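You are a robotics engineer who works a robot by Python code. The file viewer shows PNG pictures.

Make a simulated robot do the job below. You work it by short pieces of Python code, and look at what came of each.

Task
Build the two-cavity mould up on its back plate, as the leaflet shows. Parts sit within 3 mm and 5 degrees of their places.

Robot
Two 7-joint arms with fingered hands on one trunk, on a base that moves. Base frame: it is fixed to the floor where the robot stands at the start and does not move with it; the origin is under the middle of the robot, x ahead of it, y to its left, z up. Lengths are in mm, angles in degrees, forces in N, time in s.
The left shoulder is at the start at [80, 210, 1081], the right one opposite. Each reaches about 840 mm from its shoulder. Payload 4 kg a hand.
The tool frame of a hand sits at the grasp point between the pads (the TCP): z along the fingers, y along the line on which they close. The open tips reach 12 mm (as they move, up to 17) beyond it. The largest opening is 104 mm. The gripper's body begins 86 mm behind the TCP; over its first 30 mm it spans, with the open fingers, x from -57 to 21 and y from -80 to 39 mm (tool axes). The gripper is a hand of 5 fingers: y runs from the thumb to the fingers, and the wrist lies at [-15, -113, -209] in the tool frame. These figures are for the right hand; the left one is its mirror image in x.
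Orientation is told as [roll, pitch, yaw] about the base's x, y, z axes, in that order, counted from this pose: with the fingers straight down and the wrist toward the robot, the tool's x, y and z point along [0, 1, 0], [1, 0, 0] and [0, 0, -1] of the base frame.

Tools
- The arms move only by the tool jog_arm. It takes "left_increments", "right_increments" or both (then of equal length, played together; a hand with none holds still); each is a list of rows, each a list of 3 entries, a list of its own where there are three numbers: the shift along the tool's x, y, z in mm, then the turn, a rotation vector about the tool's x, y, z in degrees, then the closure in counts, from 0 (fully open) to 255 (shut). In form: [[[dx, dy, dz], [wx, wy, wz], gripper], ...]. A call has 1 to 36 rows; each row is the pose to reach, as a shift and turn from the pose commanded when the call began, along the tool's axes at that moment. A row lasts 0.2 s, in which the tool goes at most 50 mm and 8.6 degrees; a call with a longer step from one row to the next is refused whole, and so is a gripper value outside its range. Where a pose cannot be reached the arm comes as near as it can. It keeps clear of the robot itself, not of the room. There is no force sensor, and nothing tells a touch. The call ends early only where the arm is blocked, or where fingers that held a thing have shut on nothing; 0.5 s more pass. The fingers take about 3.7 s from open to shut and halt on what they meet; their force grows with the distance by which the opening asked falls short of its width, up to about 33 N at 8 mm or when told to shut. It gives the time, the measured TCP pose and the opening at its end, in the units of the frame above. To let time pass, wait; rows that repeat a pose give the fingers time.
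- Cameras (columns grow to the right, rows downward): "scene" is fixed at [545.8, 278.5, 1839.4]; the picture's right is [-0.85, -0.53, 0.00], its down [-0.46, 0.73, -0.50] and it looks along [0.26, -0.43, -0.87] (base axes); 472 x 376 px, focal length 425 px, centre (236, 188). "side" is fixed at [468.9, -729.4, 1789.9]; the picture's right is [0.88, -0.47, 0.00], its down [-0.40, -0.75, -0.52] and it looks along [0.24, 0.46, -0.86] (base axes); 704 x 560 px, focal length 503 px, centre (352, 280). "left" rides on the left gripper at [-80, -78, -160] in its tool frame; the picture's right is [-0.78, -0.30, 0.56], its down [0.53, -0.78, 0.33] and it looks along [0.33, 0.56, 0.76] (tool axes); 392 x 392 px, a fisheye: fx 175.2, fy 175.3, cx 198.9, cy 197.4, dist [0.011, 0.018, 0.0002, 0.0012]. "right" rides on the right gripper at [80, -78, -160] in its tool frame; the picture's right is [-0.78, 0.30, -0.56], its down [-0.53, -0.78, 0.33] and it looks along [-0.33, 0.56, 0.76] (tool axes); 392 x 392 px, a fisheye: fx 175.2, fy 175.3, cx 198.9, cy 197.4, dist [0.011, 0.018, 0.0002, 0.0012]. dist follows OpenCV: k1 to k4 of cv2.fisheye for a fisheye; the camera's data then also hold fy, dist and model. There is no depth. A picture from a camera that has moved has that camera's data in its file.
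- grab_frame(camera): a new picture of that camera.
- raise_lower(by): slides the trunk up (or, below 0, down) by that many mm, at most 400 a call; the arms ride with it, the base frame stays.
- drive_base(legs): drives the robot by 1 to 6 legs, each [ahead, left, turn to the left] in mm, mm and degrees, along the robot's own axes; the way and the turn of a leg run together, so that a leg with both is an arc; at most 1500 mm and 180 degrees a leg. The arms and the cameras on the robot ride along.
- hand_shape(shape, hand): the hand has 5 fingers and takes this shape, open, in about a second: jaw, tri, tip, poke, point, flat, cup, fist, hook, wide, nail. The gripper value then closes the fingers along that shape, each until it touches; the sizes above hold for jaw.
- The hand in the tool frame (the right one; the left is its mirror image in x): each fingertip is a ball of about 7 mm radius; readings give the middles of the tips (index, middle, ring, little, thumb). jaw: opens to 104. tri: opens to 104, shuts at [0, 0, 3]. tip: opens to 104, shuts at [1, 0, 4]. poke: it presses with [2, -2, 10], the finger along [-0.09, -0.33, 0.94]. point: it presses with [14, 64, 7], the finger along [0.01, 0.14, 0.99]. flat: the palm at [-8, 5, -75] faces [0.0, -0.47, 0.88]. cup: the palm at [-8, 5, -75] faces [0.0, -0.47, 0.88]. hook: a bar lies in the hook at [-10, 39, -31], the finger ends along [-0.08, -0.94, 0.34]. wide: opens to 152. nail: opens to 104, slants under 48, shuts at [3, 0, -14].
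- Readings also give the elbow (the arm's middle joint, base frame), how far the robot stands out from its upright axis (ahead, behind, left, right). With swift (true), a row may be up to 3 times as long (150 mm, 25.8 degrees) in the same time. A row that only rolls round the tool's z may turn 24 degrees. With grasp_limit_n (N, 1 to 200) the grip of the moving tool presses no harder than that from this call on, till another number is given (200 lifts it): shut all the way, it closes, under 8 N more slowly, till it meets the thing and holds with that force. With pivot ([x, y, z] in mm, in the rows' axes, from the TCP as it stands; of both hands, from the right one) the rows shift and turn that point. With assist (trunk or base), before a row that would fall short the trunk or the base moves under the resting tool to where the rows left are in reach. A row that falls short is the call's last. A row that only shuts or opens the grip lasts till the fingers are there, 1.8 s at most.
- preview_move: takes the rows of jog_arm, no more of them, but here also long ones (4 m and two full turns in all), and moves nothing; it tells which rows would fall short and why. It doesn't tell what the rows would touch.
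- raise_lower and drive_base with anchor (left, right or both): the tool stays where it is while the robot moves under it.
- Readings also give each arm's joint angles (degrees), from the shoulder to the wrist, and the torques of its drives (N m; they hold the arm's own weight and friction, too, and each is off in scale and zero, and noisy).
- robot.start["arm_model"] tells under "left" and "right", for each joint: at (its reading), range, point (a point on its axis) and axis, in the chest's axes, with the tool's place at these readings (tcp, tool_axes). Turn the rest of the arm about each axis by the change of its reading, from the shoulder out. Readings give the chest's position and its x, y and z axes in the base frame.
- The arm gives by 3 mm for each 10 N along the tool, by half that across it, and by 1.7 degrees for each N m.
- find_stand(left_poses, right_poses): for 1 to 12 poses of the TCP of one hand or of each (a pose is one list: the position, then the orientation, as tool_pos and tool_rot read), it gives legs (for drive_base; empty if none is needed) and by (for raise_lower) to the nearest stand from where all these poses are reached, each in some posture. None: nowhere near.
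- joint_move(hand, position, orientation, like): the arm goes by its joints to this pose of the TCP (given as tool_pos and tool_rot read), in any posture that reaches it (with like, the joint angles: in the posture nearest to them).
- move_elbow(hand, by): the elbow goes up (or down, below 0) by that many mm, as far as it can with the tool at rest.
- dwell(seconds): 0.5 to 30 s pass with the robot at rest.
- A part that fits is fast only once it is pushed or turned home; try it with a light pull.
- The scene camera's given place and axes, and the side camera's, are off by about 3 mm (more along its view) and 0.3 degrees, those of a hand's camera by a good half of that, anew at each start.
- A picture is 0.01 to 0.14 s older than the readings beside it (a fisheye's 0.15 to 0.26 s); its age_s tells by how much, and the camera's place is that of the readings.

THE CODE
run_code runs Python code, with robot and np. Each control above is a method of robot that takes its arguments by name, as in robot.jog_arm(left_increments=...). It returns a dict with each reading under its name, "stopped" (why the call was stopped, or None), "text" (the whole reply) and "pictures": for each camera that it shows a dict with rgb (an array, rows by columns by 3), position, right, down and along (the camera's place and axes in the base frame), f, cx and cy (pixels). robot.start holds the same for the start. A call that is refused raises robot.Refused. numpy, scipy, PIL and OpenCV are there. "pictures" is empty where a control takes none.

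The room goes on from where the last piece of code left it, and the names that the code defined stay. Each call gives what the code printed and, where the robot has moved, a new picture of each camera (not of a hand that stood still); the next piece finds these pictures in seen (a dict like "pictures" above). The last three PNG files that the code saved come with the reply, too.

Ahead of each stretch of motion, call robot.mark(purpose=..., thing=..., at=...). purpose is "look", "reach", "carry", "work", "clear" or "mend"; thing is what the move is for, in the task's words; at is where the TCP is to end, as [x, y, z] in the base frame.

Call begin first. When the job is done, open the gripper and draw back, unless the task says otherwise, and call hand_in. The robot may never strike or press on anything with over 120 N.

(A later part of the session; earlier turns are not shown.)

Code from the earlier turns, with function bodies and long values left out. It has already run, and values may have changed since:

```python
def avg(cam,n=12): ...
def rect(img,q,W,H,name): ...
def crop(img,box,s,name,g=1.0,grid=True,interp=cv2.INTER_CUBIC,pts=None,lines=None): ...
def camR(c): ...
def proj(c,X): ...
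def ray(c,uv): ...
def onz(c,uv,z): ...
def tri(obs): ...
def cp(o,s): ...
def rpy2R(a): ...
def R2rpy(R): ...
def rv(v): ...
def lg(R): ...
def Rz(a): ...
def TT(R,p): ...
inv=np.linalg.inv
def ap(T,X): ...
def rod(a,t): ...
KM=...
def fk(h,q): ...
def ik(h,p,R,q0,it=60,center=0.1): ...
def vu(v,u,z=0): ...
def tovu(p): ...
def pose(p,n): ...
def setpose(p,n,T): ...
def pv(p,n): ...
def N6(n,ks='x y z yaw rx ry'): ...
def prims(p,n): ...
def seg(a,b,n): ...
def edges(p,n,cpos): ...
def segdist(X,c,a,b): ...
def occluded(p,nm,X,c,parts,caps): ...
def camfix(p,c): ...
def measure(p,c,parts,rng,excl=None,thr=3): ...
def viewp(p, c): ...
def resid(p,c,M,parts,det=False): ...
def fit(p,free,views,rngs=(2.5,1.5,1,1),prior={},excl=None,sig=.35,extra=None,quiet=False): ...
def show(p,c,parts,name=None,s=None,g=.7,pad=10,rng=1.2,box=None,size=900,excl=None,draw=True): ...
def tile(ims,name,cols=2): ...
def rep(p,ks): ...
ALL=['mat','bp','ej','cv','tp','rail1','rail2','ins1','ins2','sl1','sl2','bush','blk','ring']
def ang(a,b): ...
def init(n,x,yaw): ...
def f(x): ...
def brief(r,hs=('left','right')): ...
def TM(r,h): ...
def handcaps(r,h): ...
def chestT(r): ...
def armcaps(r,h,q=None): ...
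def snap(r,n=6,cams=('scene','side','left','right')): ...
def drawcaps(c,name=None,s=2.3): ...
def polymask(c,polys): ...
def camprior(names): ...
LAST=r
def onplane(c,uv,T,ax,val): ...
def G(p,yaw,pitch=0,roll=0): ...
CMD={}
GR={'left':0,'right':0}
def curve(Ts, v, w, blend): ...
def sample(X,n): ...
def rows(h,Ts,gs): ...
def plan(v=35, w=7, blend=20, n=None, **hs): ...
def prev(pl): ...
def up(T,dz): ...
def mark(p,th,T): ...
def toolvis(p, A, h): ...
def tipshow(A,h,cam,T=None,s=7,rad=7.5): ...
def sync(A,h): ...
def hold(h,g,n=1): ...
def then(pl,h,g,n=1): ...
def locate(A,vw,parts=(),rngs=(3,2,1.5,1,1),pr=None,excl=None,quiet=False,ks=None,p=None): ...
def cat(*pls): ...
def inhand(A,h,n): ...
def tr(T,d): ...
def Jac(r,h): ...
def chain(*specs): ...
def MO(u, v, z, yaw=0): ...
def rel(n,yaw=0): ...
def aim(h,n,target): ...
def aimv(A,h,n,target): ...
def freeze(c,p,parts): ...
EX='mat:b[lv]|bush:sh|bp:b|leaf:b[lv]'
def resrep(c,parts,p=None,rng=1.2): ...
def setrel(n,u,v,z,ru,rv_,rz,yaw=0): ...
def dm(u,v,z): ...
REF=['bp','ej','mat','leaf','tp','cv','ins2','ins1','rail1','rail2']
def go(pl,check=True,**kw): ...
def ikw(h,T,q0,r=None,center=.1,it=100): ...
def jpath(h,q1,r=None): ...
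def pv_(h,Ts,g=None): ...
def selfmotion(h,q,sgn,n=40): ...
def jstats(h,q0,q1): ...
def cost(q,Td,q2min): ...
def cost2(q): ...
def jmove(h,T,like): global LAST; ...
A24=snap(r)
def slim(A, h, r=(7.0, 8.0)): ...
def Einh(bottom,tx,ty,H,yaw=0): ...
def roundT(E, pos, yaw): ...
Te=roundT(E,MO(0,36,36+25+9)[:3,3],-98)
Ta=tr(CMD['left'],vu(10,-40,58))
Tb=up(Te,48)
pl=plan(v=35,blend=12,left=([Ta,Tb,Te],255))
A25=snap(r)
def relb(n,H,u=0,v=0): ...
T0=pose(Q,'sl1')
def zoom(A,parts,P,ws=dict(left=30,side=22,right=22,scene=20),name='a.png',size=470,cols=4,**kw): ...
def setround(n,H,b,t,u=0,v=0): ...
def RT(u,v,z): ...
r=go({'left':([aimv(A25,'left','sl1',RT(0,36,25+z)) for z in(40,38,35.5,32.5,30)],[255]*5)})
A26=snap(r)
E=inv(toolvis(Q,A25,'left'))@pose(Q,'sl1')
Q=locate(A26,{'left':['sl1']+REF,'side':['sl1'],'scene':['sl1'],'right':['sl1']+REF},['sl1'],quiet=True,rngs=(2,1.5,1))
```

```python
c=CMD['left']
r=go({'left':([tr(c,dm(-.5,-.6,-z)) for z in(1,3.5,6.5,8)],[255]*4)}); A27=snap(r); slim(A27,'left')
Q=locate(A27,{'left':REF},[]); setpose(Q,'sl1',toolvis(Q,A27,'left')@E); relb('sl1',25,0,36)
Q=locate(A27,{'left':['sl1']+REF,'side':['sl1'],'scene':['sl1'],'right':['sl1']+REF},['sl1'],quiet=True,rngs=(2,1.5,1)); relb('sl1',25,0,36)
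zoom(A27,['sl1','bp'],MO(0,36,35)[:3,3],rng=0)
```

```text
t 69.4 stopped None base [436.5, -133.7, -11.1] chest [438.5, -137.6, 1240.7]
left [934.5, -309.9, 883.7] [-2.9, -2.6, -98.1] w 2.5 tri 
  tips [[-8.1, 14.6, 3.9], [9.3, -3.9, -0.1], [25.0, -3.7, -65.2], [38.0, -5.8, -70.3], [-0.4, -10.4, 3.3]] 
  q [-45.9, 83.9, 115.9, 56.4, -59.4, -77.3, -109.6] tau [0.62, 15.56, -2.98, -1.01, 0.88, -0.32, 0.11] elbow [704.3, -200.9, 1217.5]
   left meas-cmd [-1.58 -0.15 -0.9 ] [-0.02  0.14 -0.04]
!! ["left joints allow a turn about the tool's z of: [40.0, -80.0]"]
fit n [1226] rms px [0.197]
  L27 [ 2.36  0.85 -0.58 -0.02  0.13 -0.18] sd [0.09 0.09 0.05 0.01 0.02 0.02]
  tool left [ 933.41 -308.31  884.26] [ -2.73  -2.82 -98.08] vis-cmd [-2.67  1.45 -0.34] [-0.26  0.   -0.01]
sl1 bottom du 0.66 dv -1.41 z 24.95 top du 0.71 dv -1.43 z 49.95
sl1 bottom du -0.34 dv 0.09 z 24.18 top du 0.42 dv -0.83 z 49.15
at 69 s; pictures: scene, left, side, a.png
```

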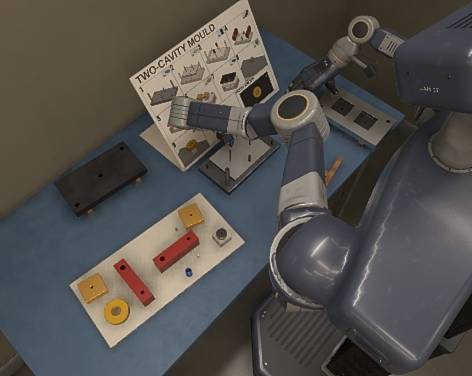

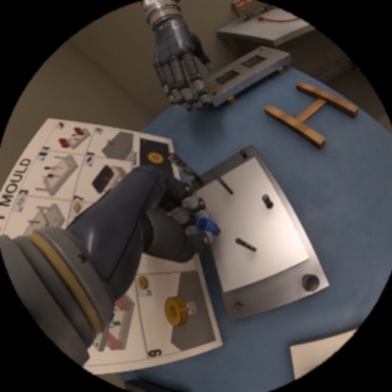

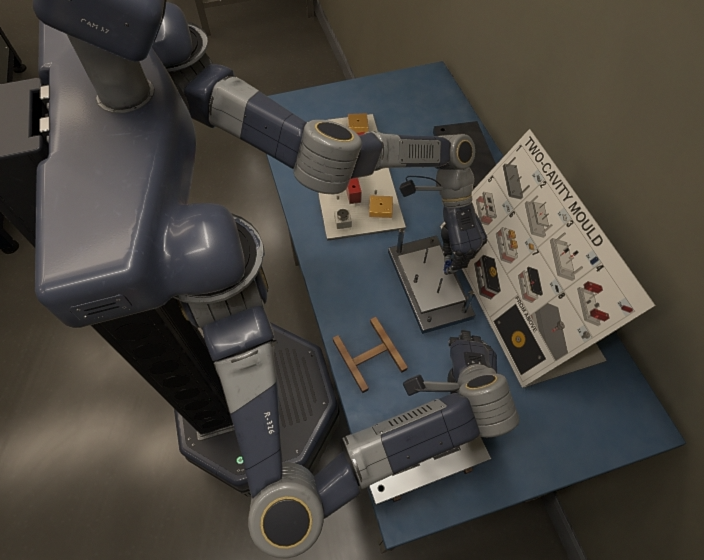

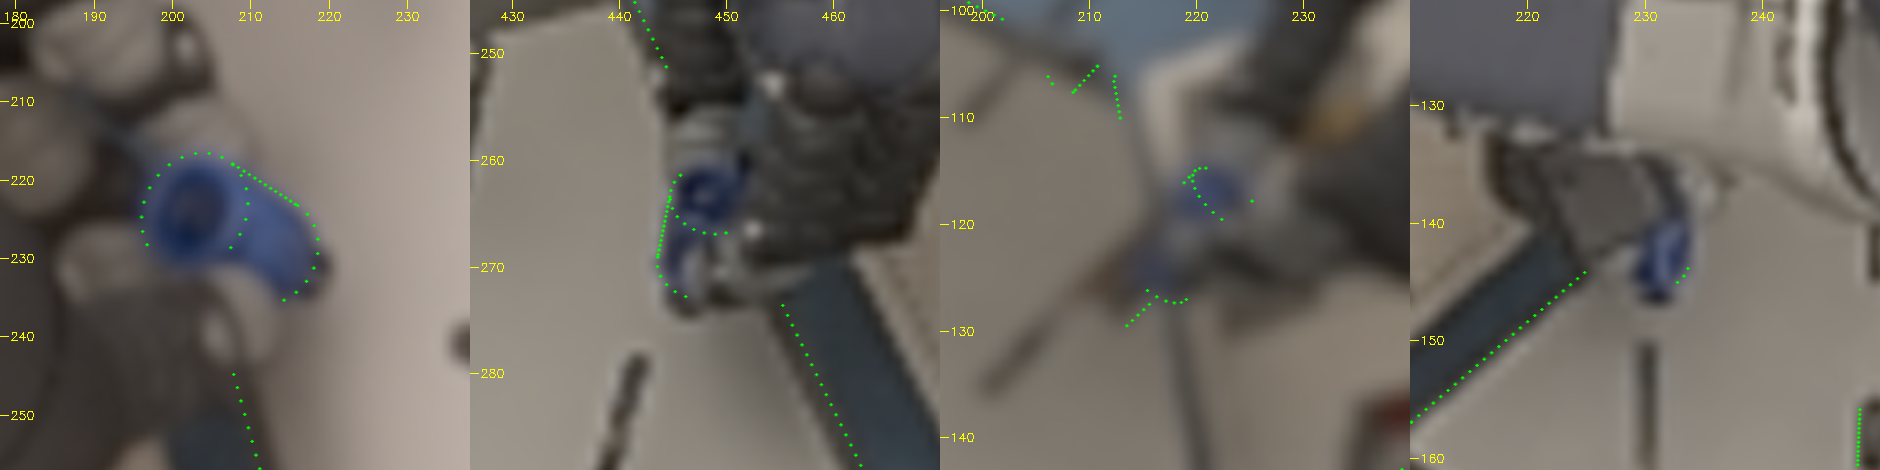

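```python
c=CMD['left']; T=tr(c,dm(-.3,1.0,-10.5))
r=go(plan(v=6,left=([T],255)))
mark('clear','blue sleeve',up(T,70))
r=go(hold('left',178,1))
Tsl=G([Q['sl2.x'],Q['sl2.y'],846],-78,0,11)@TT(np.eye(3),[4.3,-1.5,-3.5])
Tb=tr(T,vu(-4,0,72))
pl=plan(v=38,blend=12,left=([Tb,tr(Tb,vu(-50,150,0)),up(Tsl,60),up(Tsl,22)],172))
print(np.array([ap(inv(pose(Q,'bp'))@T_,[0,0,10]) for T_ in pl['left'][0]]).round(0).tolist())
mark('reach','second blue sleeve',Tsl)
r=go(pl); A28=snap(r); slim(A28,'left')
setpose(Q,'sl1',RT(0,36,37))
Q=locate(A28,{'left':['sl1','sl2']+REF,'side':['sl1','sl2'],'scene':['sl1'],'right':['sl1']+REF},['sl1','sl2'],ks='x y z'); relb('sl1',25,0,36); E=inhand(A28,'left','sl2')
zoom(A28,['sl1','bp'],MO(0,36,25)[:3,3],rng=0)
```

```text
t 70.6 stopped None base [436.5, -133.7, -11.1] chest [438.5, -137.6, 1240.7]
left [935.1, -309.8, 873.3] [-2.8, -2.6, -98.2] w 2.2 tri 
  tips [[-10.7, 12.8, 4.5], [9.3, -3.9, -0.1], [25.0, -3.7, -65.2], [38.0, -5.8, -70.3], [0.2, -9.7, 3.4]] 
  q [-45.3, 82.4, 116.1, 55.0, -58.6, -76.4, -109.8] tau [0.74, 15.18, -2.96, -0.73, 0.76, -0.39, 0.03] elbow [706.5, -203.1, 1210.2]
   left meas-cmd [-1.9   0.44 -0.8 ] [-0.03  0.04 -0.13]
!! ["left joints allow a turn about the tool's z of: [40.0, -80.0]"]
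t 72.3 stopped None base [436.5, -133.7, -11.1] chest [438.5, -137.5, 1240.7]
left [934.9, -309.6, 873.3] [-2.8, -2.6, -98.1] w 31.2 tri 
  tips [[-8.5, 22.9, 3.7], [9.1, 22.0, 4.4], [24.9, -6.9, -55.4], [36.7, -9.1, -63.3], [-0.3, -24.2, 2.9]] 
  q [-45.3, 82.4, 116.1, 55.0, -58.6, -76.5, -109.8] tau [0.62, 15.86, -2.92, -0.64, 0.81, -0.33, 0.07] elbow [706.5, -203.1, 1210.2]
   left meas-cmd [-2.1   0.64 -0.8 ] [-0.03  0.04 -0.03]
!! ["left joints allow a turn about the tool's z of: [40.0, -80.0]"]
[[1.0, -42.0, 34.0], [1.0, -41.0, 60.0], [4.0, -38.0, 91.0], [33.0, -28.0, 97.0], [68.0, -16.0, 97.0], [102.0, -5.0, 97.0], [136.0, 7.0, 97.0], [168.0, 23.0, 94.0], [197.0, 43.0, 88.0], [227.0, 63.0, 82.0], [257.0, 82.0, 77.0], [287.0, 102.0, 71.0], [317.0, 122.0, 66.0], [340.0, 137.0, 55.0], [343.0, 139.0, 32.0], [343.0, 139.0, 23.0]]
t 76.1 stopped None base [436.5, -133.7, -11.1] chest [437.6, -135.9, 1241.9]
left [822.2, 58.6, 871.5] [11.1, 0.2, -77.8] w 33.0 tri 
  tips [[-9.1, 24.3, 4.2], [9.1, 23.4, 4.5], [24.9, -6.9, -55.4], [36.9, -9.0, -61.0], [-0.5, -24.9, 3.1]] 
  q [-22.5, 75.6, 121.0, 114.7, -45.9, -104.3, -172.8] tau [0.55, 10.14, -3.29, 2.27, 0.3, -0.67, 0.07] elbow [791.5, -119.9, 1177.2]
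   left meas-cmd [-0.55 -1.33 -0.76] [ 0.22 -0.06  0.2 ]
!! ["left joints allow a turn about the tool's z of: [10.0, -360.0]"]
fit n [1629, 96, 0, 1701] rms px [0.215, 0.21, 0, 0.178]
  sl1 [ 927.88 -310.47  877.3     0.      0.      0.  ] sd [0.49 0.45 0.78 0.   0.   0.  ]
  sl2 [819.61  57.52 854.68   0.     0.     0.  ] sd [0.19 0.11 0.29 0.   0.   0.  ]
  L28 [ 0.44  0.84 -0.62  0.02  0.05 -0.07] sd [0.09 0.11 0.07 0.01 0.01 0.02]
  R28 [ 0.18 -0.45  0.93  0.05 -0.01  0.02] sd [0.09 0.08 0.05 0.01 0.01 0.01]
  tool left [820.14  59.36 871.62] [ 11.17   0.1  -77.87] vis-cmd [-2.61 -0.56 -0.63] [ 0.14 -0.14  0.13]
  tool right [ 788.37 -529.54  904.4 ] [-0.02 -0.16 54.06] vis-cmd [ 0.05  0.62 -0.6 ] [ 0.12 -0.11  0.06]
sl1 bottom du -0.84 dv -1.46 z 13.00 top du -0.84 dv -1.46 z 38.00
in hand sl2 [-4.18  1.72 16.44] tilt [11.1 -0.1] xdir 12.35
at 76 s; pictures: scene, left, side, a.png
```

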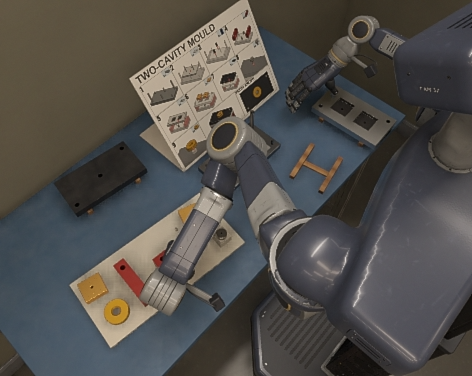

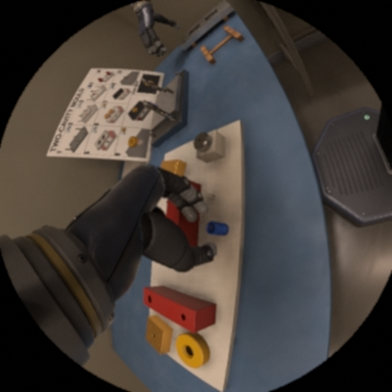

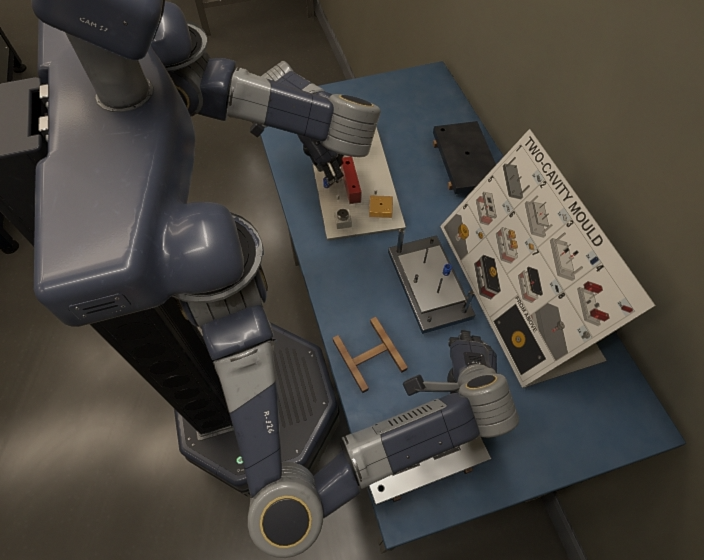

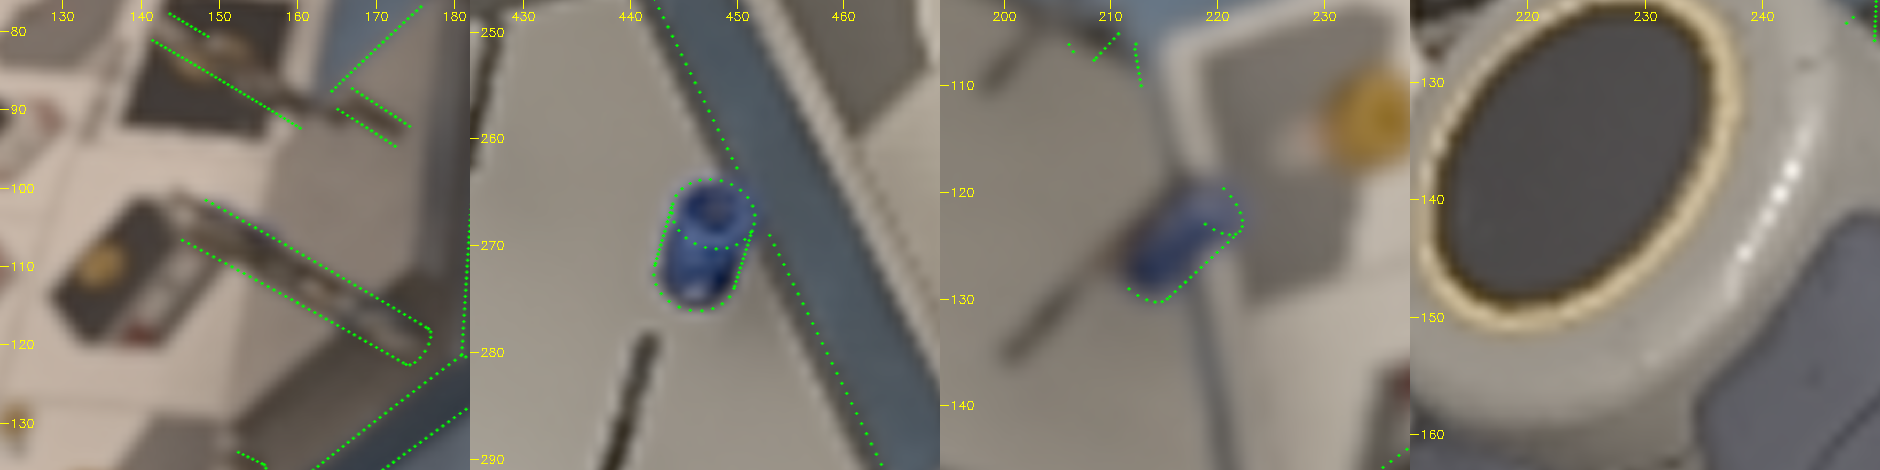

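```python
setpose(Q,'sl1',RT(0,36,37)); sync(A28,'left')
Tsl=G([Q['sl2.x'],Q['sl2.y'],846],-73,0,11)@TT(np.eye(3),[4.3,-1.0,-3.5])
r=go(plan(v=12,left=([Tsl],176))); A29=snap(r,cams=('left',)); slim(A29,'left')
Q=locate(A29,{'left':['sl2','ring','bush']+REF},[]); E=inhand(A29,'left','sl2'); g_=ap(E,[0,0,-8.7]); print('grip point',g_)
if np.linalg.norm(g_-[-4.3,1,3.5])<3:
    T=CMD['left']@TT(np.eye(3),(g_-[-4.3,1,3.5]))
    r=go({'left':([T,T,T],[184,255,255])})
    mark('carry','second blue sleeve',MO(0,-36,32))
    r=go(plan(v=15,left=([up(CMD['left'],40)],255))); A30=snap(r); slim(A30,'left')
    Q=locate(A30,{'left':['ring','bush']+REF},[]); setpose(Q,'sl2',toolvis(Q,A30,'left')@E)
    Q=locate(A30,{'left':['sl2']+REF,'side':['sl2']},['sl2'],rngs=(2,1.5,1),pr={'sl2.z':.7}); E=inhand(A30,'left','sl2'); print(ap(E,[0,0,-25]))
    zoom(A30,['sl2'],pose(Q,'sl2')[:3,3],ws=dict(left=22,side=16,right=16,scene=16))
```

```text
t 77.7 stopped None base [436.5, -133.7, -11.1] chest [438.7, -134.5, 1240.0]
left [824.4, 61.7, 850.5] [11.0, 0.2, -72.9] w 33.2 tri 
  tips [[-8.5, 22.4, 3.9], [9.1, 23.4, 4.5], [24.9, -6.9, -55.4], [36.9, -9.0, -61.0], [-0.5, -24.9, 3.1]] 
  q [-22.6, 73.4, 124.4, 113.2, -40.4, -101.1, -169.7] tau [0.73, 9.94, -2.91, 2.4, 0.44, -0.72, 0.04] elbow [788.2, -118.1, 1163.7]
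   left meas-cmd [1.69 2.18 0.24] [0.19 0.06 0.1 ]
!! ["left joints allow a turn about the tool's z of: [30.0, -360.0]"]
fit n [1835] rms px [0.236]
  L29 [ 1.95 -0.12 -2.2  -0.07  0.04  0.05] sd [0.08 0.08 0.06 0.01 0.01 0.02]
  tool left [823.12  61.5  850.22] [ 10.98   0.1  -72.98] vis-cmd [ 0.41  1.99 -0.04] [0.09 0.05 0.02]
in hand sl2 [-3.59  2.77 -5.24] tilt [10.92 -0.1 ] xdir 17.32
grip point [-5.25  2.78  3.3 ]
t 80.5 stopped stopped in row 3 (left hand): the held thing left the tool; the commanded pose is now the measured one base [436.5, -133.7, -11.1] chest [440.1, -135.1, 1242.1]
left [822.8, 59.7, 850.8] [11.0, 0.2, -72.9] w 0.0 tri 
  tips [[-8.9, 5.8, 4.1], [9.2, 2.6, 3.6], [24.8, -6.9, -56.1], [36.4, -8.5, -61.4], [0.9, -7.8, 2.9]] 
  q [-24.1, 71.9, 123.8, 113.3, -38.7, -102.0, -168.3] tau [0.75, 9.78, -2.94, 2.22, 0.45, -0.69, 0.06] elbow [779.7, -122.6, 1160.6]
   left meas-cmd [0.5  2.17 0.53] [0.19 0.06 0.1 ]
!! ["left joints allow a turn about the tool's z of: [30.0, -360.0]", 'stopped in row 3 (left hand): the held thing left the tool; the commanded pose is now the measured one']
t 82.0 stopped None base [436.5, -133.7, -11.1] chest [440.1, -135.1, 1241.7]
left [825.6, 59.4, 890.3] [11.0, 0.2, -72.9] w 0.0 tri 
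  tips [[-8.7, 4.1, 3.4], [9.2, 2.6, 3.6], [25.6, -6.6, -60.6], [35.0, -7.4, -67.7], [0.4, -5.2, 2.4]] 
  q [-24.8, 76.0, 117.9, 118.2, -43.7, -106.3, -166.6] tau [0.77, 9.67, -3.0, 2.09, 0.42, -0.7, 0.09] elbow [781.1, -129.2, 1177.9]
   left meas-cmd [3.3  1.87 0.03] [0.19 0.06 0.1 ]
!! ["left joints allow a turn about the tool's z of: [20.0, -120.0]"]
fit n [1901] rms px [0.242]
  L30 [ 2.25  0.26  1.02  0.07  0.17 -0.09] sd [0.09 0.1  0.06 0.01 0.01 0.02]
  tool left [823.35  59.28 888.44] [ 11.03   0.08 -72.95] vis-cmd [ 1.05  1.75 -1.84] [ 0.08 -0.    0.05]
fit n [1670, 24] rms px [0.214, 0.347]
  sl2 [819.82  54.51 893.05   0.03   2.47  -0.69] sd [0.42 0.66 0.6  0.   2.34 1.98]
  L30 [ 2.24  0.41  1.09  0.08  0.19 -0.09] sd [0.1  0.11 0.06 0.01 0.01 0.02]
  tool left [823.46  59.34 888.38] [ 11.03   0.07 -72.96] vis-cmd [ 1.15  1.81 -1.89] [ 0.08 -0.01  0.04]
in hand sl2 [-3.91  3.55 -5.52] tilt [9.6  2.09] xdir 17.28
[-8.1   2.64 19.11]
at 82 s; pictures: scene, left, side, a.png
```

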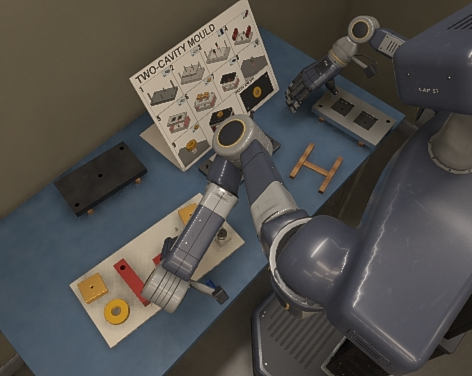

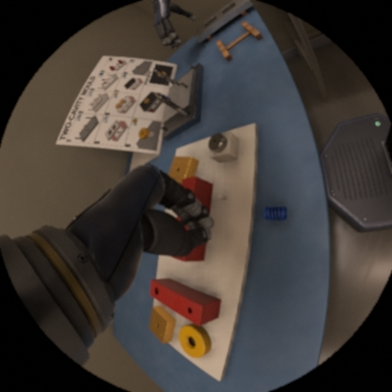

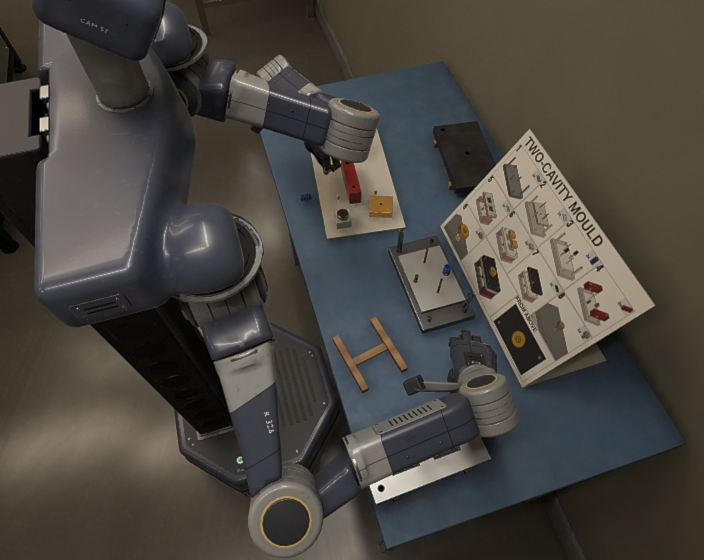

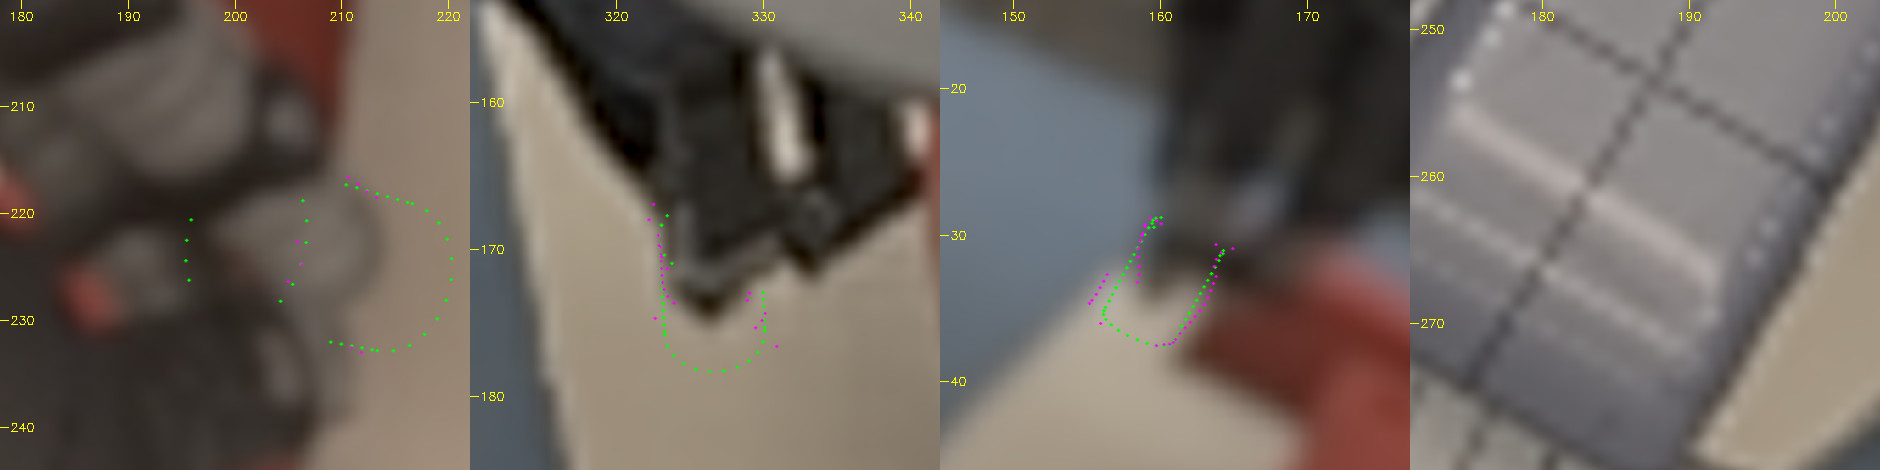

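```python
_go2=go
def go(pl,**kw):
    r=_go2(pl,**kw)
    if r['stopped'] or 'out of reach' in r['text']: raise RuntimeError('stopped')
    return r
cl=camfix(Q,A30['left']); a=onz(cl,np.array([266.,213.5]),831.4); b=onz(cl,np.array([286.,213.5]),831.4); print(a,b,tovu((a+b)/2))
z=(a-b)/np.linalg.norm(a-b); setpose(Q,'sl2',TT(rv(np.cross([0,0,1],z)*90),(a+b)/2+12*z))
def onflat(q): T=pose(q,'sl2'); return [(T[2,3]-831.4)/.2,T[2,2]/.005]
Q=fit(Q,N6('sl2','x y z rx ry'),[(A30[k],['sl2']) for k in('left','side','right')],rngs=(3,2,1.5,1),excl=EX,extra=onflat)
T=pose(Q,'sl2'); cen=ap(T,[0,0,-Q['sl_H']/2]); ax=np.degrees(np.arctan2(T[1,2],T[0,2])); print(cen,ax,tovu(cen))
zoom(A30,['sl2'],cen,ws=dict(left=22,side=12,right=12,scene=12))
crop(A30['left']['avg'],(250,190,305,235),18,'b.png',.6)
qq=LAST['left_joint angles']
q1,e,mg,Ps=ikw('left',G(cen,ax-90,0,-30),qq,center=.02); print(q1,e,mg)
for yaw in(-110,-95,-80,-60,-40):
    for roll in(55,60):
        q,e,mg,Ps=ikw('left',G(MO(0,-36,30)[:3,3],yaw,0,roll),q1,center=.02); print(yaw,roll,q.round(0),'%.1f %.0f'%(e,mg),tovu(ap(chestT(LAST),Ps[3])).round(0))
```

```text
[768.9   49.66 831.4 ] [744.59  57.31 831.4 ] [732.64 196.9  831.4 ]
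fit n [47, 49, 40] rms px [0.25, 0.481, 0.472]
[758.37  52.31 831.06] -20.19682443429185 [734.45 196.05 831.06]
[ -20.64   73.19  122.38   81.39  -92.06 -100.12 -155.36] 2.8197386361203505e-13 14.881179428318475
-110 55 [-107.   40.  110.   99.   24.  -57. -146.] 1.7 0 [ 459.  -22. 1017.]
-110 60 [-107.   44.  116.   98.   30.  -56. -159.] 3.5 0 [ 454.  -39. 1034.]
-95 55 [-107.   56.  118.   98.   18.  -40. -153.] 12.0 0 [ 444.  -75. 1082.]
-95 60 [-107.   58.  122.   97.   30.  -38. -168.] 16.7 0 [ 443.  -81. 1091.]
-80 55 [-107.   60.  118.   94.   11.  -18. -142.] 47.0 0 [ 440.  -86. 1101.]
-80 60 [-107.   56.  118.   93.   23.  -12. -150.] 97.9 0 [ 443.  -76. 1083.]
-60 55 [-103.   73.  123.   82.  -19.   11. -118.] 0.0 4 [ 451. -115. 1164.]
-60 60 [-105.   70.  122.   79.  -18.   17. -119.] 0.0 2 [ 445. -109. 1149.]
-40 55 [ -93.   78.  127.   65.   -7.   38. -129.] 0.0 14 [ 501. -131. 1189.]
-40 60 [ -94.   74.  124.   61.   -6.   44. -131.] 0.0 13 [ 498. -127. 1170.]
at 82 s; pictures: a.png, b.png
```

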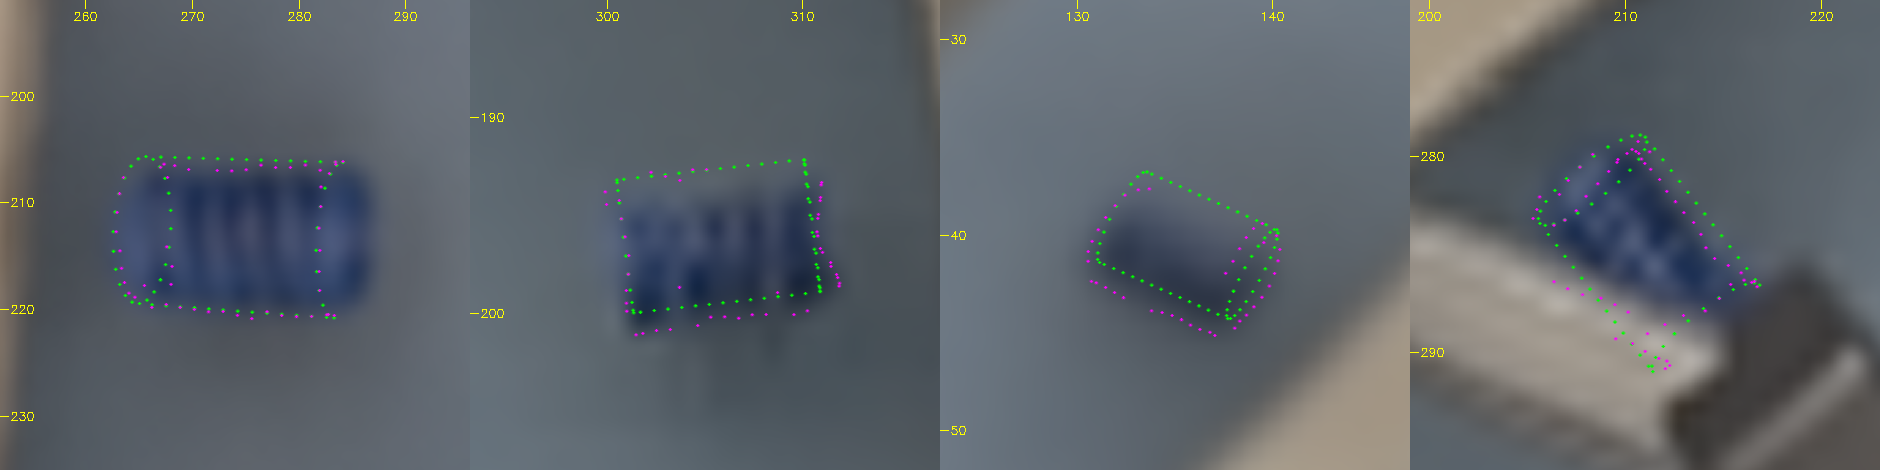

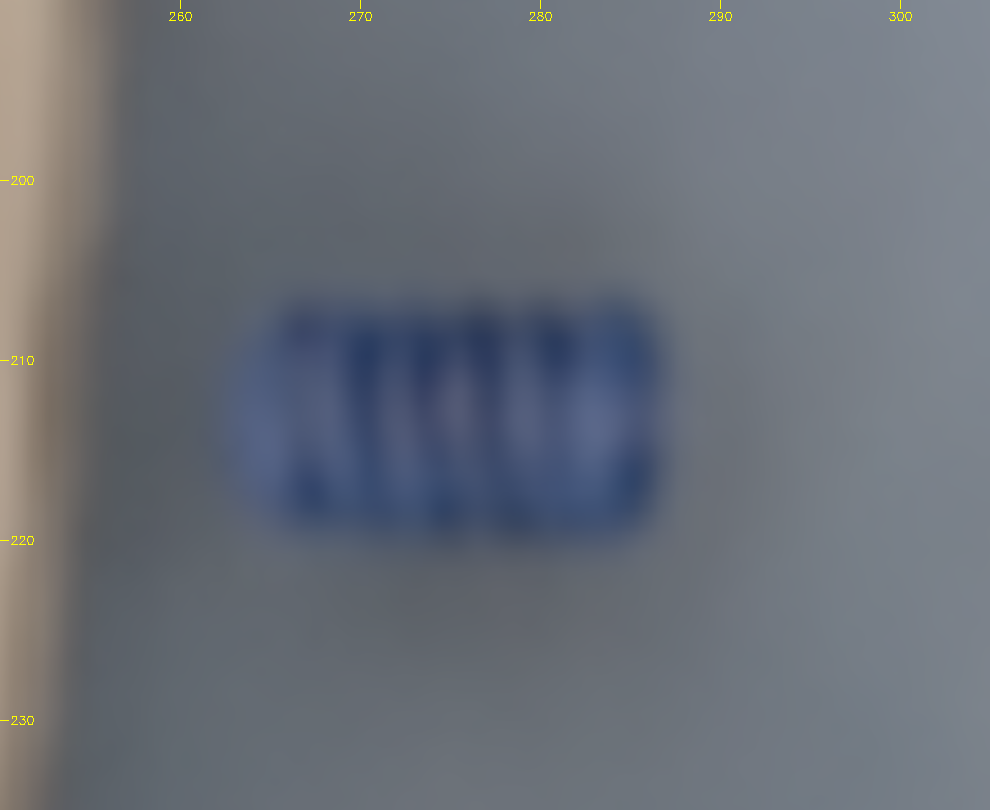

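```python
cen=onz(cl,np.array([275.7,213.5]),831.2); ax=-17.5; print(cen)
sync(A30,'left')
P_=MO(0,-36,33)[:3,3]
for rp in(-30,50):
    Tp=G(cen,ax-90,0,rp); print('pick',rp,pv_('left',[up(Tp,50),Tp]))
    for yaw in((-140,-125,-110,-95) if rp<0 else (40,60,79)):
        Tq=G(P_,yaw,0,rp+90 if rp<0 else rp-90)
        print('  ',yaw,pv_('left',[up(Tp,50),Tp,up(Tp,110),up(Tq,75),Tq]))
        best=max([ikw('left',Tq,np.random.uniform(*KM['left']['rg'].T)*.7,center=.05,it=60)[:3] for i in range(8)],key=lambda a:a[2]-10*a[1]); print('     ',best[0].round(0),round(best[1],1),round(best[2]))
Tp=G(cen,ax+90,0,30); q1,e,mg,Ps=ikw('right',Tp,[30,55,-75,70,80,-70,-50],center=.02); print('right',q1,e,mg)
for yaw in(50,65,79,100):
    q,e,mg,Ps=ikw('right',G(P_,yaw,0,-60),LAST['right_joint angles'],center=.02); print(yaw,q.round(0),e,mg)
```

```text
[756.9   53.39 831.2 ]
pick -30 every row is in reach
   -140 left hand would fall short: row 4 (row 4: joint 6, 7 at its end (1 is at the shoulder); short by 190.0 mm and 52.0 degrees; another posture of the arm reaches the last pose; with assist the robot looks for a place from which the rows are in reach)
      [  44.   21.  -80.   88. -102.   50.   43.] 0.0 59
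   -125 every row is in reach
      [ -58.    0.   34.   95.   52.  -49. -130.] 0.0 42
   -110 left hand would fall short: row 4 (row 4: the arm would meet the robot's body; short by 111.0 mm and 28.0 degrees; another posture of the arm reaches the last pose; with assist the robot looks for a place from which the rows are in reach)
      [-39.  -4.   4.  99.  26. -32. -99.] 0.0 48
   -95 left hand would fall short: row 4 (row 4: the arm would meet the robot's body; short by 155.0 mm and 38.0 degrees; another posture of the arm reaches the last pose; with assist the robot looks for a place from which the rows are in reach)
      [-16.  -3. -30.  97. -21. -31. -49.] 0.0 50
pick 50 left hand would fall short: row 1, 2 (row 1: joint 6, 7 at its end (1 is at the shoulder); short by 56.0 mm and 43.0 degrees; another posture of the arm reaches the last pose; with assist the robot looks for a place from which the rows are in reach)
   40 left hand would fall short: row 1, 2, 3, 4, 5 (row 1: joint 6, 7 at its end (1 is at the shoulder); short by 56.0 mm and 43.0 degrees; another posture of the arm reaches the last pose; with assist the robot looks for a place from which the rows are in reach)
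      [-66.  13.   9.  88. -50. -79. 121.] 0.0 36
   60 left hand would fall short: row 1, 2, 3, 4, 5 (row 1: joint 6, 7 at its end (1 is at the shoulder); short by 56.0 mm and 43.0 degrees; another posture of the arm reaches the last pose; with assist the robot looks for a place from which the rows are in reach)
      [-72.  25.  16.  74. 121.  93. -44.] 0.0 22
   79 left hand would fall short: row 1, 2, 3, 4, 5 (row 1: joint 6, 7 at its end (1 is at the shoulder); short by 56.0 mm and 43.0 degrees; another posture of the arm reaches the last pose; with assist the robot looks for a place from which the rows are in reach)
      [ -78.   39.   32.   57.  -71. -100.  150.] 0.0 15
right [-17.46  45.28 -65.05  58.11  81.21 -56.37 -19.96] 2.0850347004553862e-13 56.10500213762864
50 [  58.   39. -131.  108.  -39.  -62.   16.] 2.1779319297970916e-13 15.983654225069358
65 [  71.   45. -135.  110.  -37.  -39.   10.] 2.6652509781525487e-13 12.04678623777042
79 [  88.   40. -132.  109.   10.  -15.  -50.] 3.480347107360275e-13 14.999798723411146
100 [  86.   41. -118.  101.   96.  -32. -139.] 1.1679507335797099e-12 20.546267165825256
at 82 s; pictures: scene, side
```

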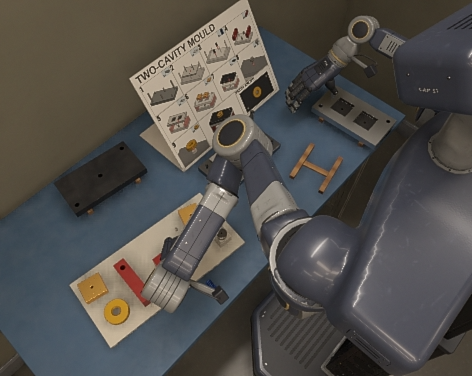

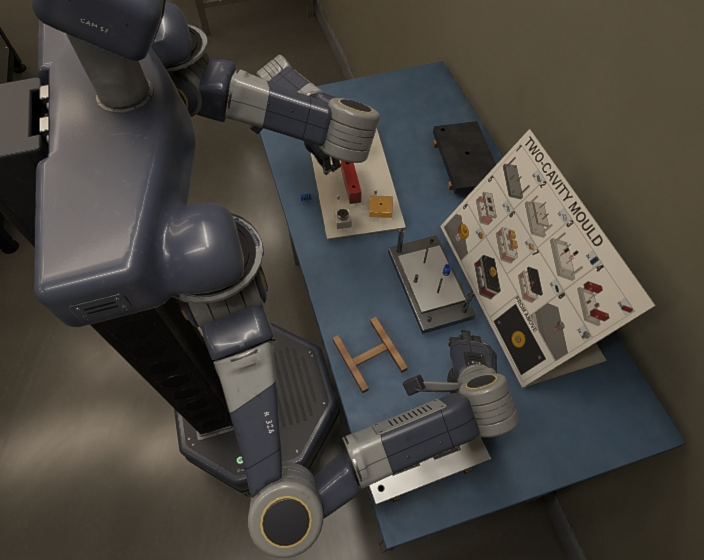

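```python
def simpath(h,q,Ts,r=None,center=.02,verbose=True):
    q=np.array(q,float); Tc=chestT(r or LAST); p,R,_,_=fk(h,q); cur=Tc@TT(R,p)
    for T in Ts:
        X,n=curve([cur,T],20,5,0); mm=1e9;ee=0
        for S in sample(X,int(n)+3):
            q,e,mg,Ps=ikw(h,S,q,r,center,10); mm=min(mm,mg);ee=max(ee,e)
        cur=T
        if verbose: print('   ',q.round(0),'err %.1f margin %.0f'%(ee,mm),'elbow',tovu(ap(Tc,Ps[3])).round(0))
    return q
Tp=G(cen,ax-90,0,-30); Tpre=up(Tp,110)
for qs in([70,60,-80,95,90,-70,-70],[50,45,-60,100,70,-90,-70],[80,75,-100,100,100,-60,-70]):
    q1,e,mg,Ps=ikw('left',Tpre,qs,center=.02); print(q1.round(0),e,mg)
    simpath('left',q1,[Tp,up(Tp,110),up(G(P_,-105,0,60),75),G(P_,-105,0,60),G([914,148,950],-106),G([914,148,855],-106),G([914,148,970],-106),G([876,-394,970],-101),G([876,-394,865],-101)])
jpath('left',q1)
```

```text
[  72.   73. -102.   95.  117.  -93.  -63.] 2.676249594269331e-13 21.760173420132887
    [  70.   62. -111.   82.  107.  -87.  -74.] err 0.0 margin 22 elbow [ 609.  421. 1108.]
    [  72.   73. -101.   95.  116.  -94.  -63.] err 0.0 margin 21 elbow [ 603.  442. 1155.]
    [  37.   34. -101.  110.   -5.  -43.  -28.] err 0.0 margin 22 elbow [661. 282. 997.]
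    [  46.   27. -110.   99.  -15.  -30.  -26.] err 0.0 margin 37 elbow [619. 276. 977.]
    [  59.  109. -141.   74.  -10.   68.   55.] err 23.2 margin 0 elbow [ 666.  408. 1354.]
    [  62.   91. -134.   66.  -27.   65.   58.] err 0.0 margin 8 elbow [ 665.  433. 1259.]
    [  69.  101. -119.   75.  -32.   75.   70.] err 0.0 margin 14 elbow [ 623.  442. 1309.]
    [  -5.   93. -110.   60.  -53.   43.  139.] err 0.0 margin 23 elbow [ 834.  158. 1266.]
    [  -7.   79. -110.   52.  -57.   38.  132.] err 0.0 margin 31 elbow [ 830.  144. 1191.]
[  72.   72. -101.   95.  116.  -94.  -62.] 1.69027389846516e-13 20.835875261359348
    [  70.   62. -110.   82.  106.  -87.  -73.] err 0.0 margin 21 elbow [ 608.  420. 1105.]
    [  72.   72. -101.   95.  116.  -94.  -62.] err 0.0 margin 21 elbow [ 602.  442. 1153.]
    [  37.   34. -101.  110.   -5.  -43.  -28.] err 0.0 margin 22 elbow [660. 282. 996.]
    [  46.   26. -110.   99.  -15.  -30.  -26.] err 0.0 margin 37 elbow [619. 276. 976.]
    [  59.  109. -141.   74.  -10.   68.   55.] err 23.3 margin 0 elbow [ 666.  408. 1354.]
    [  62.   91. -134.   66.  -27.   65.   58.] err 0.0 margin 8 elbow [ 665.  433. 1259.]
    [  69.  101. -119.   75.  -32.   75.   70.] err 0.0 margin 14 elbow [ 623.  442. 1309.]
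    [  -5.   93. -110.   60.  -53.   43.  139.] err 0.0 margin 23 elbow [ 834.  158. 1266.]
    [  -7.   79. -110.   52.  -57.   38.  132.] err 0.0 margin 31 elbow [ 830.  144. 1191.]
[  72.   74. -102.   95.  117.  -92.  -63.] 1.4388021153155561e-13 22.543455865777716
    [  70.   63. -111.   82.  107.  -86.  -74.] err 0.0 margin 23 elbow [ 611.  422. 1110.]
    [  72.   73. -101.   95.  116.  -94.  -63.] err 0.0 margin 21 elbow [ 604.  443. 1157.]
    [  37.   35. -101.  110.   -5.  -43.  -28.] err 0.0 margin 22 elbow [662. 283. 997.]
    [  46.   27. -110.   99.  -16.  -30.  -26.] err 0.0 margin 37 elbow [620. 277. 977.]
    [  59.  109. -141.   74.  -10.   68.   55.] err 23.1 margin 0 elbow [ 666.  408. 1354.]
    [  62.   91. -134.   66.  -27.   65.   58.] err 0.0 margin 8 elbow [ 665.  433. 1259.]
    [  69.  101. -119.   75.  -32.   75.   70.] err 0.0 margin 14 elbow [ 623.  442. 1309.]
    [  -5.   93. -110.   60.  -53.   43.  139.] err 0.0 margin 23 elbow [ 834.  158. 1266.]
    [  -7.   79. -110.   52.  -57.   38.  132.] err 0.0 margin 31 elbow [ 830.  144. 1191.]
[797. 218. 893.] [ 11.   0. -73.] lowest tip 888 leaf 217 elbow [ 794.   24. 1178.]
[ 889.  356. 1001.] [ 37.   3. -59.] lowest tip 993 leaf 195 elbow [ 811.   68. 1170.]
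[ 933.  440. 1157.] [ 62.   0. -53.] lowest tip 1148 leaf 235 elbow [ 821.  116. 1162.]
[ 951.  444. 1310.] [ 83.  -0. -55.] lowest tip 1301 leaf 294 elbow [ 822.  168. 1155.]
[ 967.  380. 1410.] [ 97.   6. -64.] lowest tip 1401 leaf 330 elbow [ 814.  222. 1149.]
[ 992.  287. 1425.] [ 99.  18. -75.] lowest tip 1417 leaf 316 elbow [ 797.  274. 1146.]
[1014.  209. 1357.] [ 86.  29. -90.] lowest tip 1347 leaf 265 elbow [ 770.  323. 1145.]
[1007.  171. 1234.] [  60.   32. -109.] lowest tip 1224 leaf 212 elbow [ 735.  366. 1147.]
[ 952.  172. 1099.] [  29.   24. -121.] lowest tip 1091 leaf 189 elbow [ 695.  401. 1152.]
[852. 189. 994.] [   0.   10. -120.] lowest tip 990 leaf 221 elbow [ 651.  427. 1158.]
[733. 197. 941.] [ -30.   -0. -108.] lowest tip 933 leaf 271 elbow [ 606.  444. 1164.]
at 82 s; pictures: none, as the robot has not moved
```

```python
qa=simpath('left',LAST['left_joint angles'],[up(Tp,50),Tp,up(Tp,110)])
for qs in([20,20,-70,105,-20,-40,-35],[40,35,-105,110,-5,-43,-28],[-30,20,10,105,20,-60,-90]):
    q,e,mg,Ps=ikw('left',up(G(P_,-108,0,60),85),qs,center=0); print(q.round(0),e,mg); jpath('left',q,{**LAST,'left_joint angles':qa})
for roll in(52,60):
  for yaw in(-135,-130,-125,-120,-115):
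    Tq=G(P_,yaw,0,roll); Tv=G(vu(880,50,960),-112,0,10)
    print(roll,yaw,pv_('left',[up(Tp,50),Tp,up(Tp,100),Tv,up(Tq,70),Tq,up(Tq,70),Tv,G([874,31,900],-17)])[:150])
```

```text
[ -25.   71.  111.   89.  -87. -113. -157.] err 0.0 margin 1 elbow [ 786.   23. 1153.]
    [ -22.   69.  118.   82.  -86. -105. -155.] err 0.0 margin 3 elbow [ 791.   40. 1145.]
    [ -24.   86.  114.   95. -102. -110. -159.] err 0.0 margin 5 elbow [ 802.   26. 1232.]
[ 42.  18. -91. 111.   9. -44. -60.] 2.9726219387080744e-13 36.14376879485032
[733. 197. 941.] [ -30.    0. -107.] lowest tip 933 leaf 271 elbow [ 802.   26. 1232.]
[762. 331. 960.] [-20.  28. -90.] lowest tip 953 leaf 264 elbow [ 811.   57. 1189.]
[ 783.  446. 1026.] [  7.  49. -62.] lowest tip 1021 leaf 287 elbow [ 811.   92. 1148.]
[ 812.  518. 1124.] [ 51.  53. -23.] lowest tip 1115 leaf 315 elbow [ 802.  128. 1109.]
[ 862.  531. 1220.] [83. 42. -3.] lowest tip 1210 leaf 324 elbow [ 784.  163. 1074.]
[ 934.  488. 1281.] [100.  31.  -4.] lowest tip 1272 leaf 299 elbow [ 758.  194. 1043.]
[1011.  399. 1284.] [109.  26. -17.] lowest tip 1276 leaf 232 elbow [ 727.  220. 1018.]
[1067.  280. 1226.] [108.  26. -38.] lowest tip 1218 leaf 153 elbow [692. 237. 997.]
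[1074.  144. 1128.] [ 96.  25. -64.] lowest tip 1118 leaf 97 elbow [657. 247. 981.]
[1017.    4. 1025.] [ 78.  17. -90.] lowest tip 1015 leaf 97 elbow [623. 248. 967.]
[ 900. -127.  957.] [  60.   -0. -108.] lowest tip 948 leaf 168 elbow [592. 240. 957.]
[  37.   39. -101.  111.    1.  -42.  -29.] 6.540785537951027e-13 36.14352321587576
[733. 197. 941.] [ -30.    0. -107.] lowest tip 933 leaf 271 elbow [ 802.   26. 1232.]
[770. 330. 972.] [-19.  30. -87.] lowest tip 965 leaf 264 elbow [ 812.   54. 1200.]
[ 798.  442. 1053.] [ 14.  48. -52.] lowest tip 1046 leaf 291 elbow [ 816.   87. 1168.]
[ 826.  507. 1169.] [ 56.  43. -13.] lowest tip 1159 leaf 333 elbow [ 814.  121. 1138.]
[ 870.  509. 1288.] [81. 25.  1.] lowest tip 1278 leaf 357 elbow [ 805.  157. 1111.]
[ 932.  449. 1376.] [98.  9. -5.] lowest tip 1367 leaf 346 elbow [ 791.  191. 1087.]
[1004.  340. 1402.] [110.   2. -22.] lowest tip 1395 leaf 295 elbow [ 772.  222. 1067.]
[1062.  207. 1353.] [113.   4. -44.] lowest tip 1346 leaf 220 elbow [ 749.  249. 1050.]
[1076.   73. 1239.] [105.   9. -68.] lowest tip 1231 leaf 150 elbow [ 725.  270. 1035.]
[1023.  -42. 1093.] [ 85.   9. -91.] lowest tip 1083 leaf 124 elbow [ 700.  285. 1023.]
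[ 900. -127.  957.] [  60.   -0. -108.] lowest tip 948 leaf 168 elbow [ 676.  294. 1011.]
[-40.   2.   3. 111.  14. -47. -85.] 1.6663030640879694e-13 36.15568783246634
[733. 197. 941.] [ -30.    0. -107.] lowest tip 933 leaf 271 elbow [ 802.   26. 1232.]
[754. 262. 921.] [ -25.   20. -100.] lowest tip 913 leaf 249 elbow [ 793.   19. 1184.]
[787. 325. 923.] [-14.  37. -91.] lowest tip 917 leaf 229 elbow [ 776.   18. 1138.]
[835. 372. 946.] [  7.  49. -77.] lowest tip 940 leaf 209 elbow [ 754.   20. 1094.]
[894. 388. 981.] [ 34.  52. -59.] lowest tip 973 leaf 178 elbow [ 727.   29. 1054.]
[ 958.  366. 1016.] [ 57.  47. -49.] lowest tip 1007 leaf 142 elbow [ 697.   42. 1019.]
[1013.  303. 1040.] [ 70.  39. -51.] lowest tip 1030 leaf 108 elbow [663.  60. 990.]
[1044.  207. 1045.] [ 75.  31. -62.] lowest tip 1034 leaf 84 elbow [628.  82. 968.]
[1040.   91. 1027.] [ 74.  22. -77.] lowest tip 1017 leaf 79 elbow [593. 108. 952.]
[991. -26. 995.] [ 69.  12. -93.] lowest tip 985 leaf 105 elbow [558. 138. 943.]
[ 900. -127.  957.] [  60.    0. -108.] lowest tip 948 leaf 168 elbow [526. 169. 941.]
52 -135 every row is in reach
52 -130 every row is in reach
52 -125 every row is in reach
52 -120 every row is in reach
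52 -115 every row is in reach
60 -135 every row is in reach
60 -130 every row is in reach
60 -125 every row is in reach
60 -120 every row is in reach
60 -115 every row is in reach
at 82 s; pictures: scene, side
```

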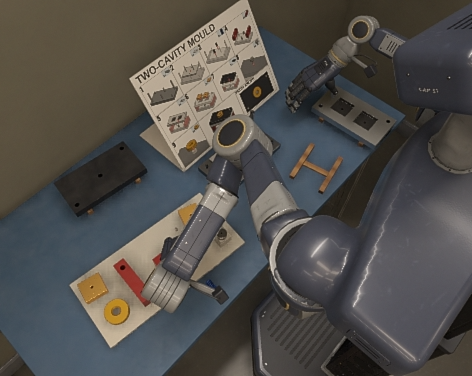

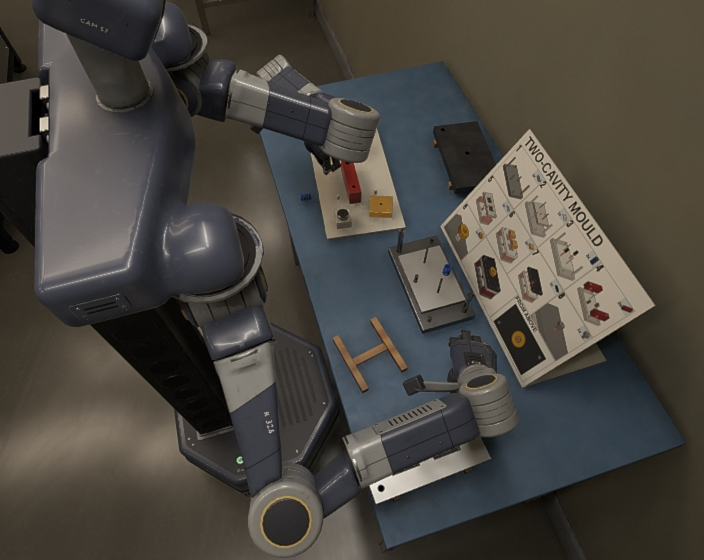

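```python
mark('mend','second blue spring',Tp)
r=robot.hand_shape(shape='tip',hand='left'); LAST=r; GR['left']=0; brief(r,['left'])
def sdf(p,n,X):
    x=ap(inv(pose(p,n)),X); d=np.full(len(X),1e9)
    for q in prims(p,n):
        if q[0]=='box': e=np.abs(x-[0,0,(q[4]+q[5])/2])-[q[2]/2,q[3]/2,(q[5]-q[4])/2]
        elif q[0]=='cyl': e=np.c_[np.hypot(x[:,0]-q[2],x[:,1]-q[3])-q[6],np.abs(x[:,2]-(q[4]+q[5])/2)-(q[5]-q[4])/2]
        else: continue
        d=np.minimum(d,np.linalg.norm(np.maximum(e,0),axis=1)+np.minimum(e.max(1),0))
    return d
CN=['palm1','palm2','palm3','wrist','idxP','idxD','midP','midD','ringP','ringD','litP','litD','thB','thP','thD','cam','j6']
def clear(h,Ts,tips,skip=(),k=5):
    m=np.array([1 if h=='right' else -1,1,1]); caps=handcaps({h+'_fingertips':tips,h+'_tool_pos':[0,0,0],h+'_tool_rot':R2rpy(np.eye(3))},h)
    caps+=[(np.array([86,-88,-173])*m,np.array([70,-100,-190])*m,24),(np.array([-15,-113,-209])*m,np.array([-15,-155,-265])*m,55)]
    X=np.vstack([a+(b-a)*np.linspace(0,1,12)[:,None] for a,b,rr in caps]); Rr=np.repeat([c[2] for c in caps],12); best={}
    for i,T in enumerate(Ts):
        W=ap(T,X)
        for n in ALL+['table']:
            if n in skip: continue
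            d=((W[:,2]-823 if n=='table' else sdf(Q,n,W))-Rr).reshape(-1,12).min(1)
            for j in range(len(d)):
                if d[j]<best.get((n,CN[j]),(40,))[0]: best[(n,CN[j])]=(d[j],i)
    print('  '.join('%s/%s %.0f@%d'%(*kk,*v) for kk,v in sorted(best.items(),key=lambda a:a[1][0])[:k]))
def tipsat(r,h,w,moving):
    t=np.array(r[h+'_fingertips'])
    for i in moving: t[i,1]=(w/2+7.3)*(-1 if i==4 else 1); t[i,2]=3.5 if i!=2 and i!=3 else (0 if i==2 else -13)
    return t
tt=tipsat(r,'left',32,[0,4])
for roll in(-30,-35,-38):
    Tp=G(cen,ax-90,0,roll)@TT(np.eye(3),[1,0,-3.5]); clear('left',[Tp],tt,('sl2',),8)
for yaw in(-115,-125): clear('left',[G(MO(0,-36,31)[:3,3],yaw,0,57)@TT(np.eye(3),[1,0,-3.5])],tt,(),8)
```

```text
t 82.9 stopped None base [436.5, -133.7, -11.1] chest [440.1, -135.1, 1241.8]
left [824.3, 58.6, 889.9] [11.0, 0.2, -72.9] w 97.1 tip 
  tips [[-0.6, 56.4, 2.4], [8.5, -5.7, -44.3], [24.1, -7.7, -56.9], [36.8, -9.0, -62.0], [-0.4, -58.3, 1.9]] 
  q [-24.9, 76.0, 118.1, 118.3, -43.7, -106.3, -166.6] tau [0.74, 9.7, -3.15, 2.27, 0.47, -0.64, 0.07] elbow [784.8, -130.0, 1175.5]
table/thD -3@0  table/idxD -2@0  mat/litP 10@0  rail2/palm3 11@0  mat/ringP 11@0  mat/litD 12@0  mat/ringD 13@0  rail2/litP 13@0
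table/thD -3@0  table/idxD -2@0  rail2/palm3 3@0  rail2/litP 5@0  mat/litP 5@0  mat/litD 7@0  mat/ringP 7@0  mat/ringD 9@0
table/thD -3@0  table/idxD -2@0  rail2/palm3 -1@0  rail2/litP 1@0  mat/litP 2@0  mat/litD 3@0  mat/ringP 5@0  mat/ringD 6@0
bp/thD 9@0  ej/thD 9@0  bp/idxD 10@0  ej/idxD 10@0  bp/midD 30@0  ej/thP 31@0  bp/midP 35@0  ej/idxP 35@0
bp/thD 9@0  ej/thD 9@0  bp/idxD 10@0  ej/idxD 10@0  bp/thB 27@0  ej/thP 29@0  bp/midD 30@0  bp/thP 30@0
at 83 s; pictures: scene, left, side
```

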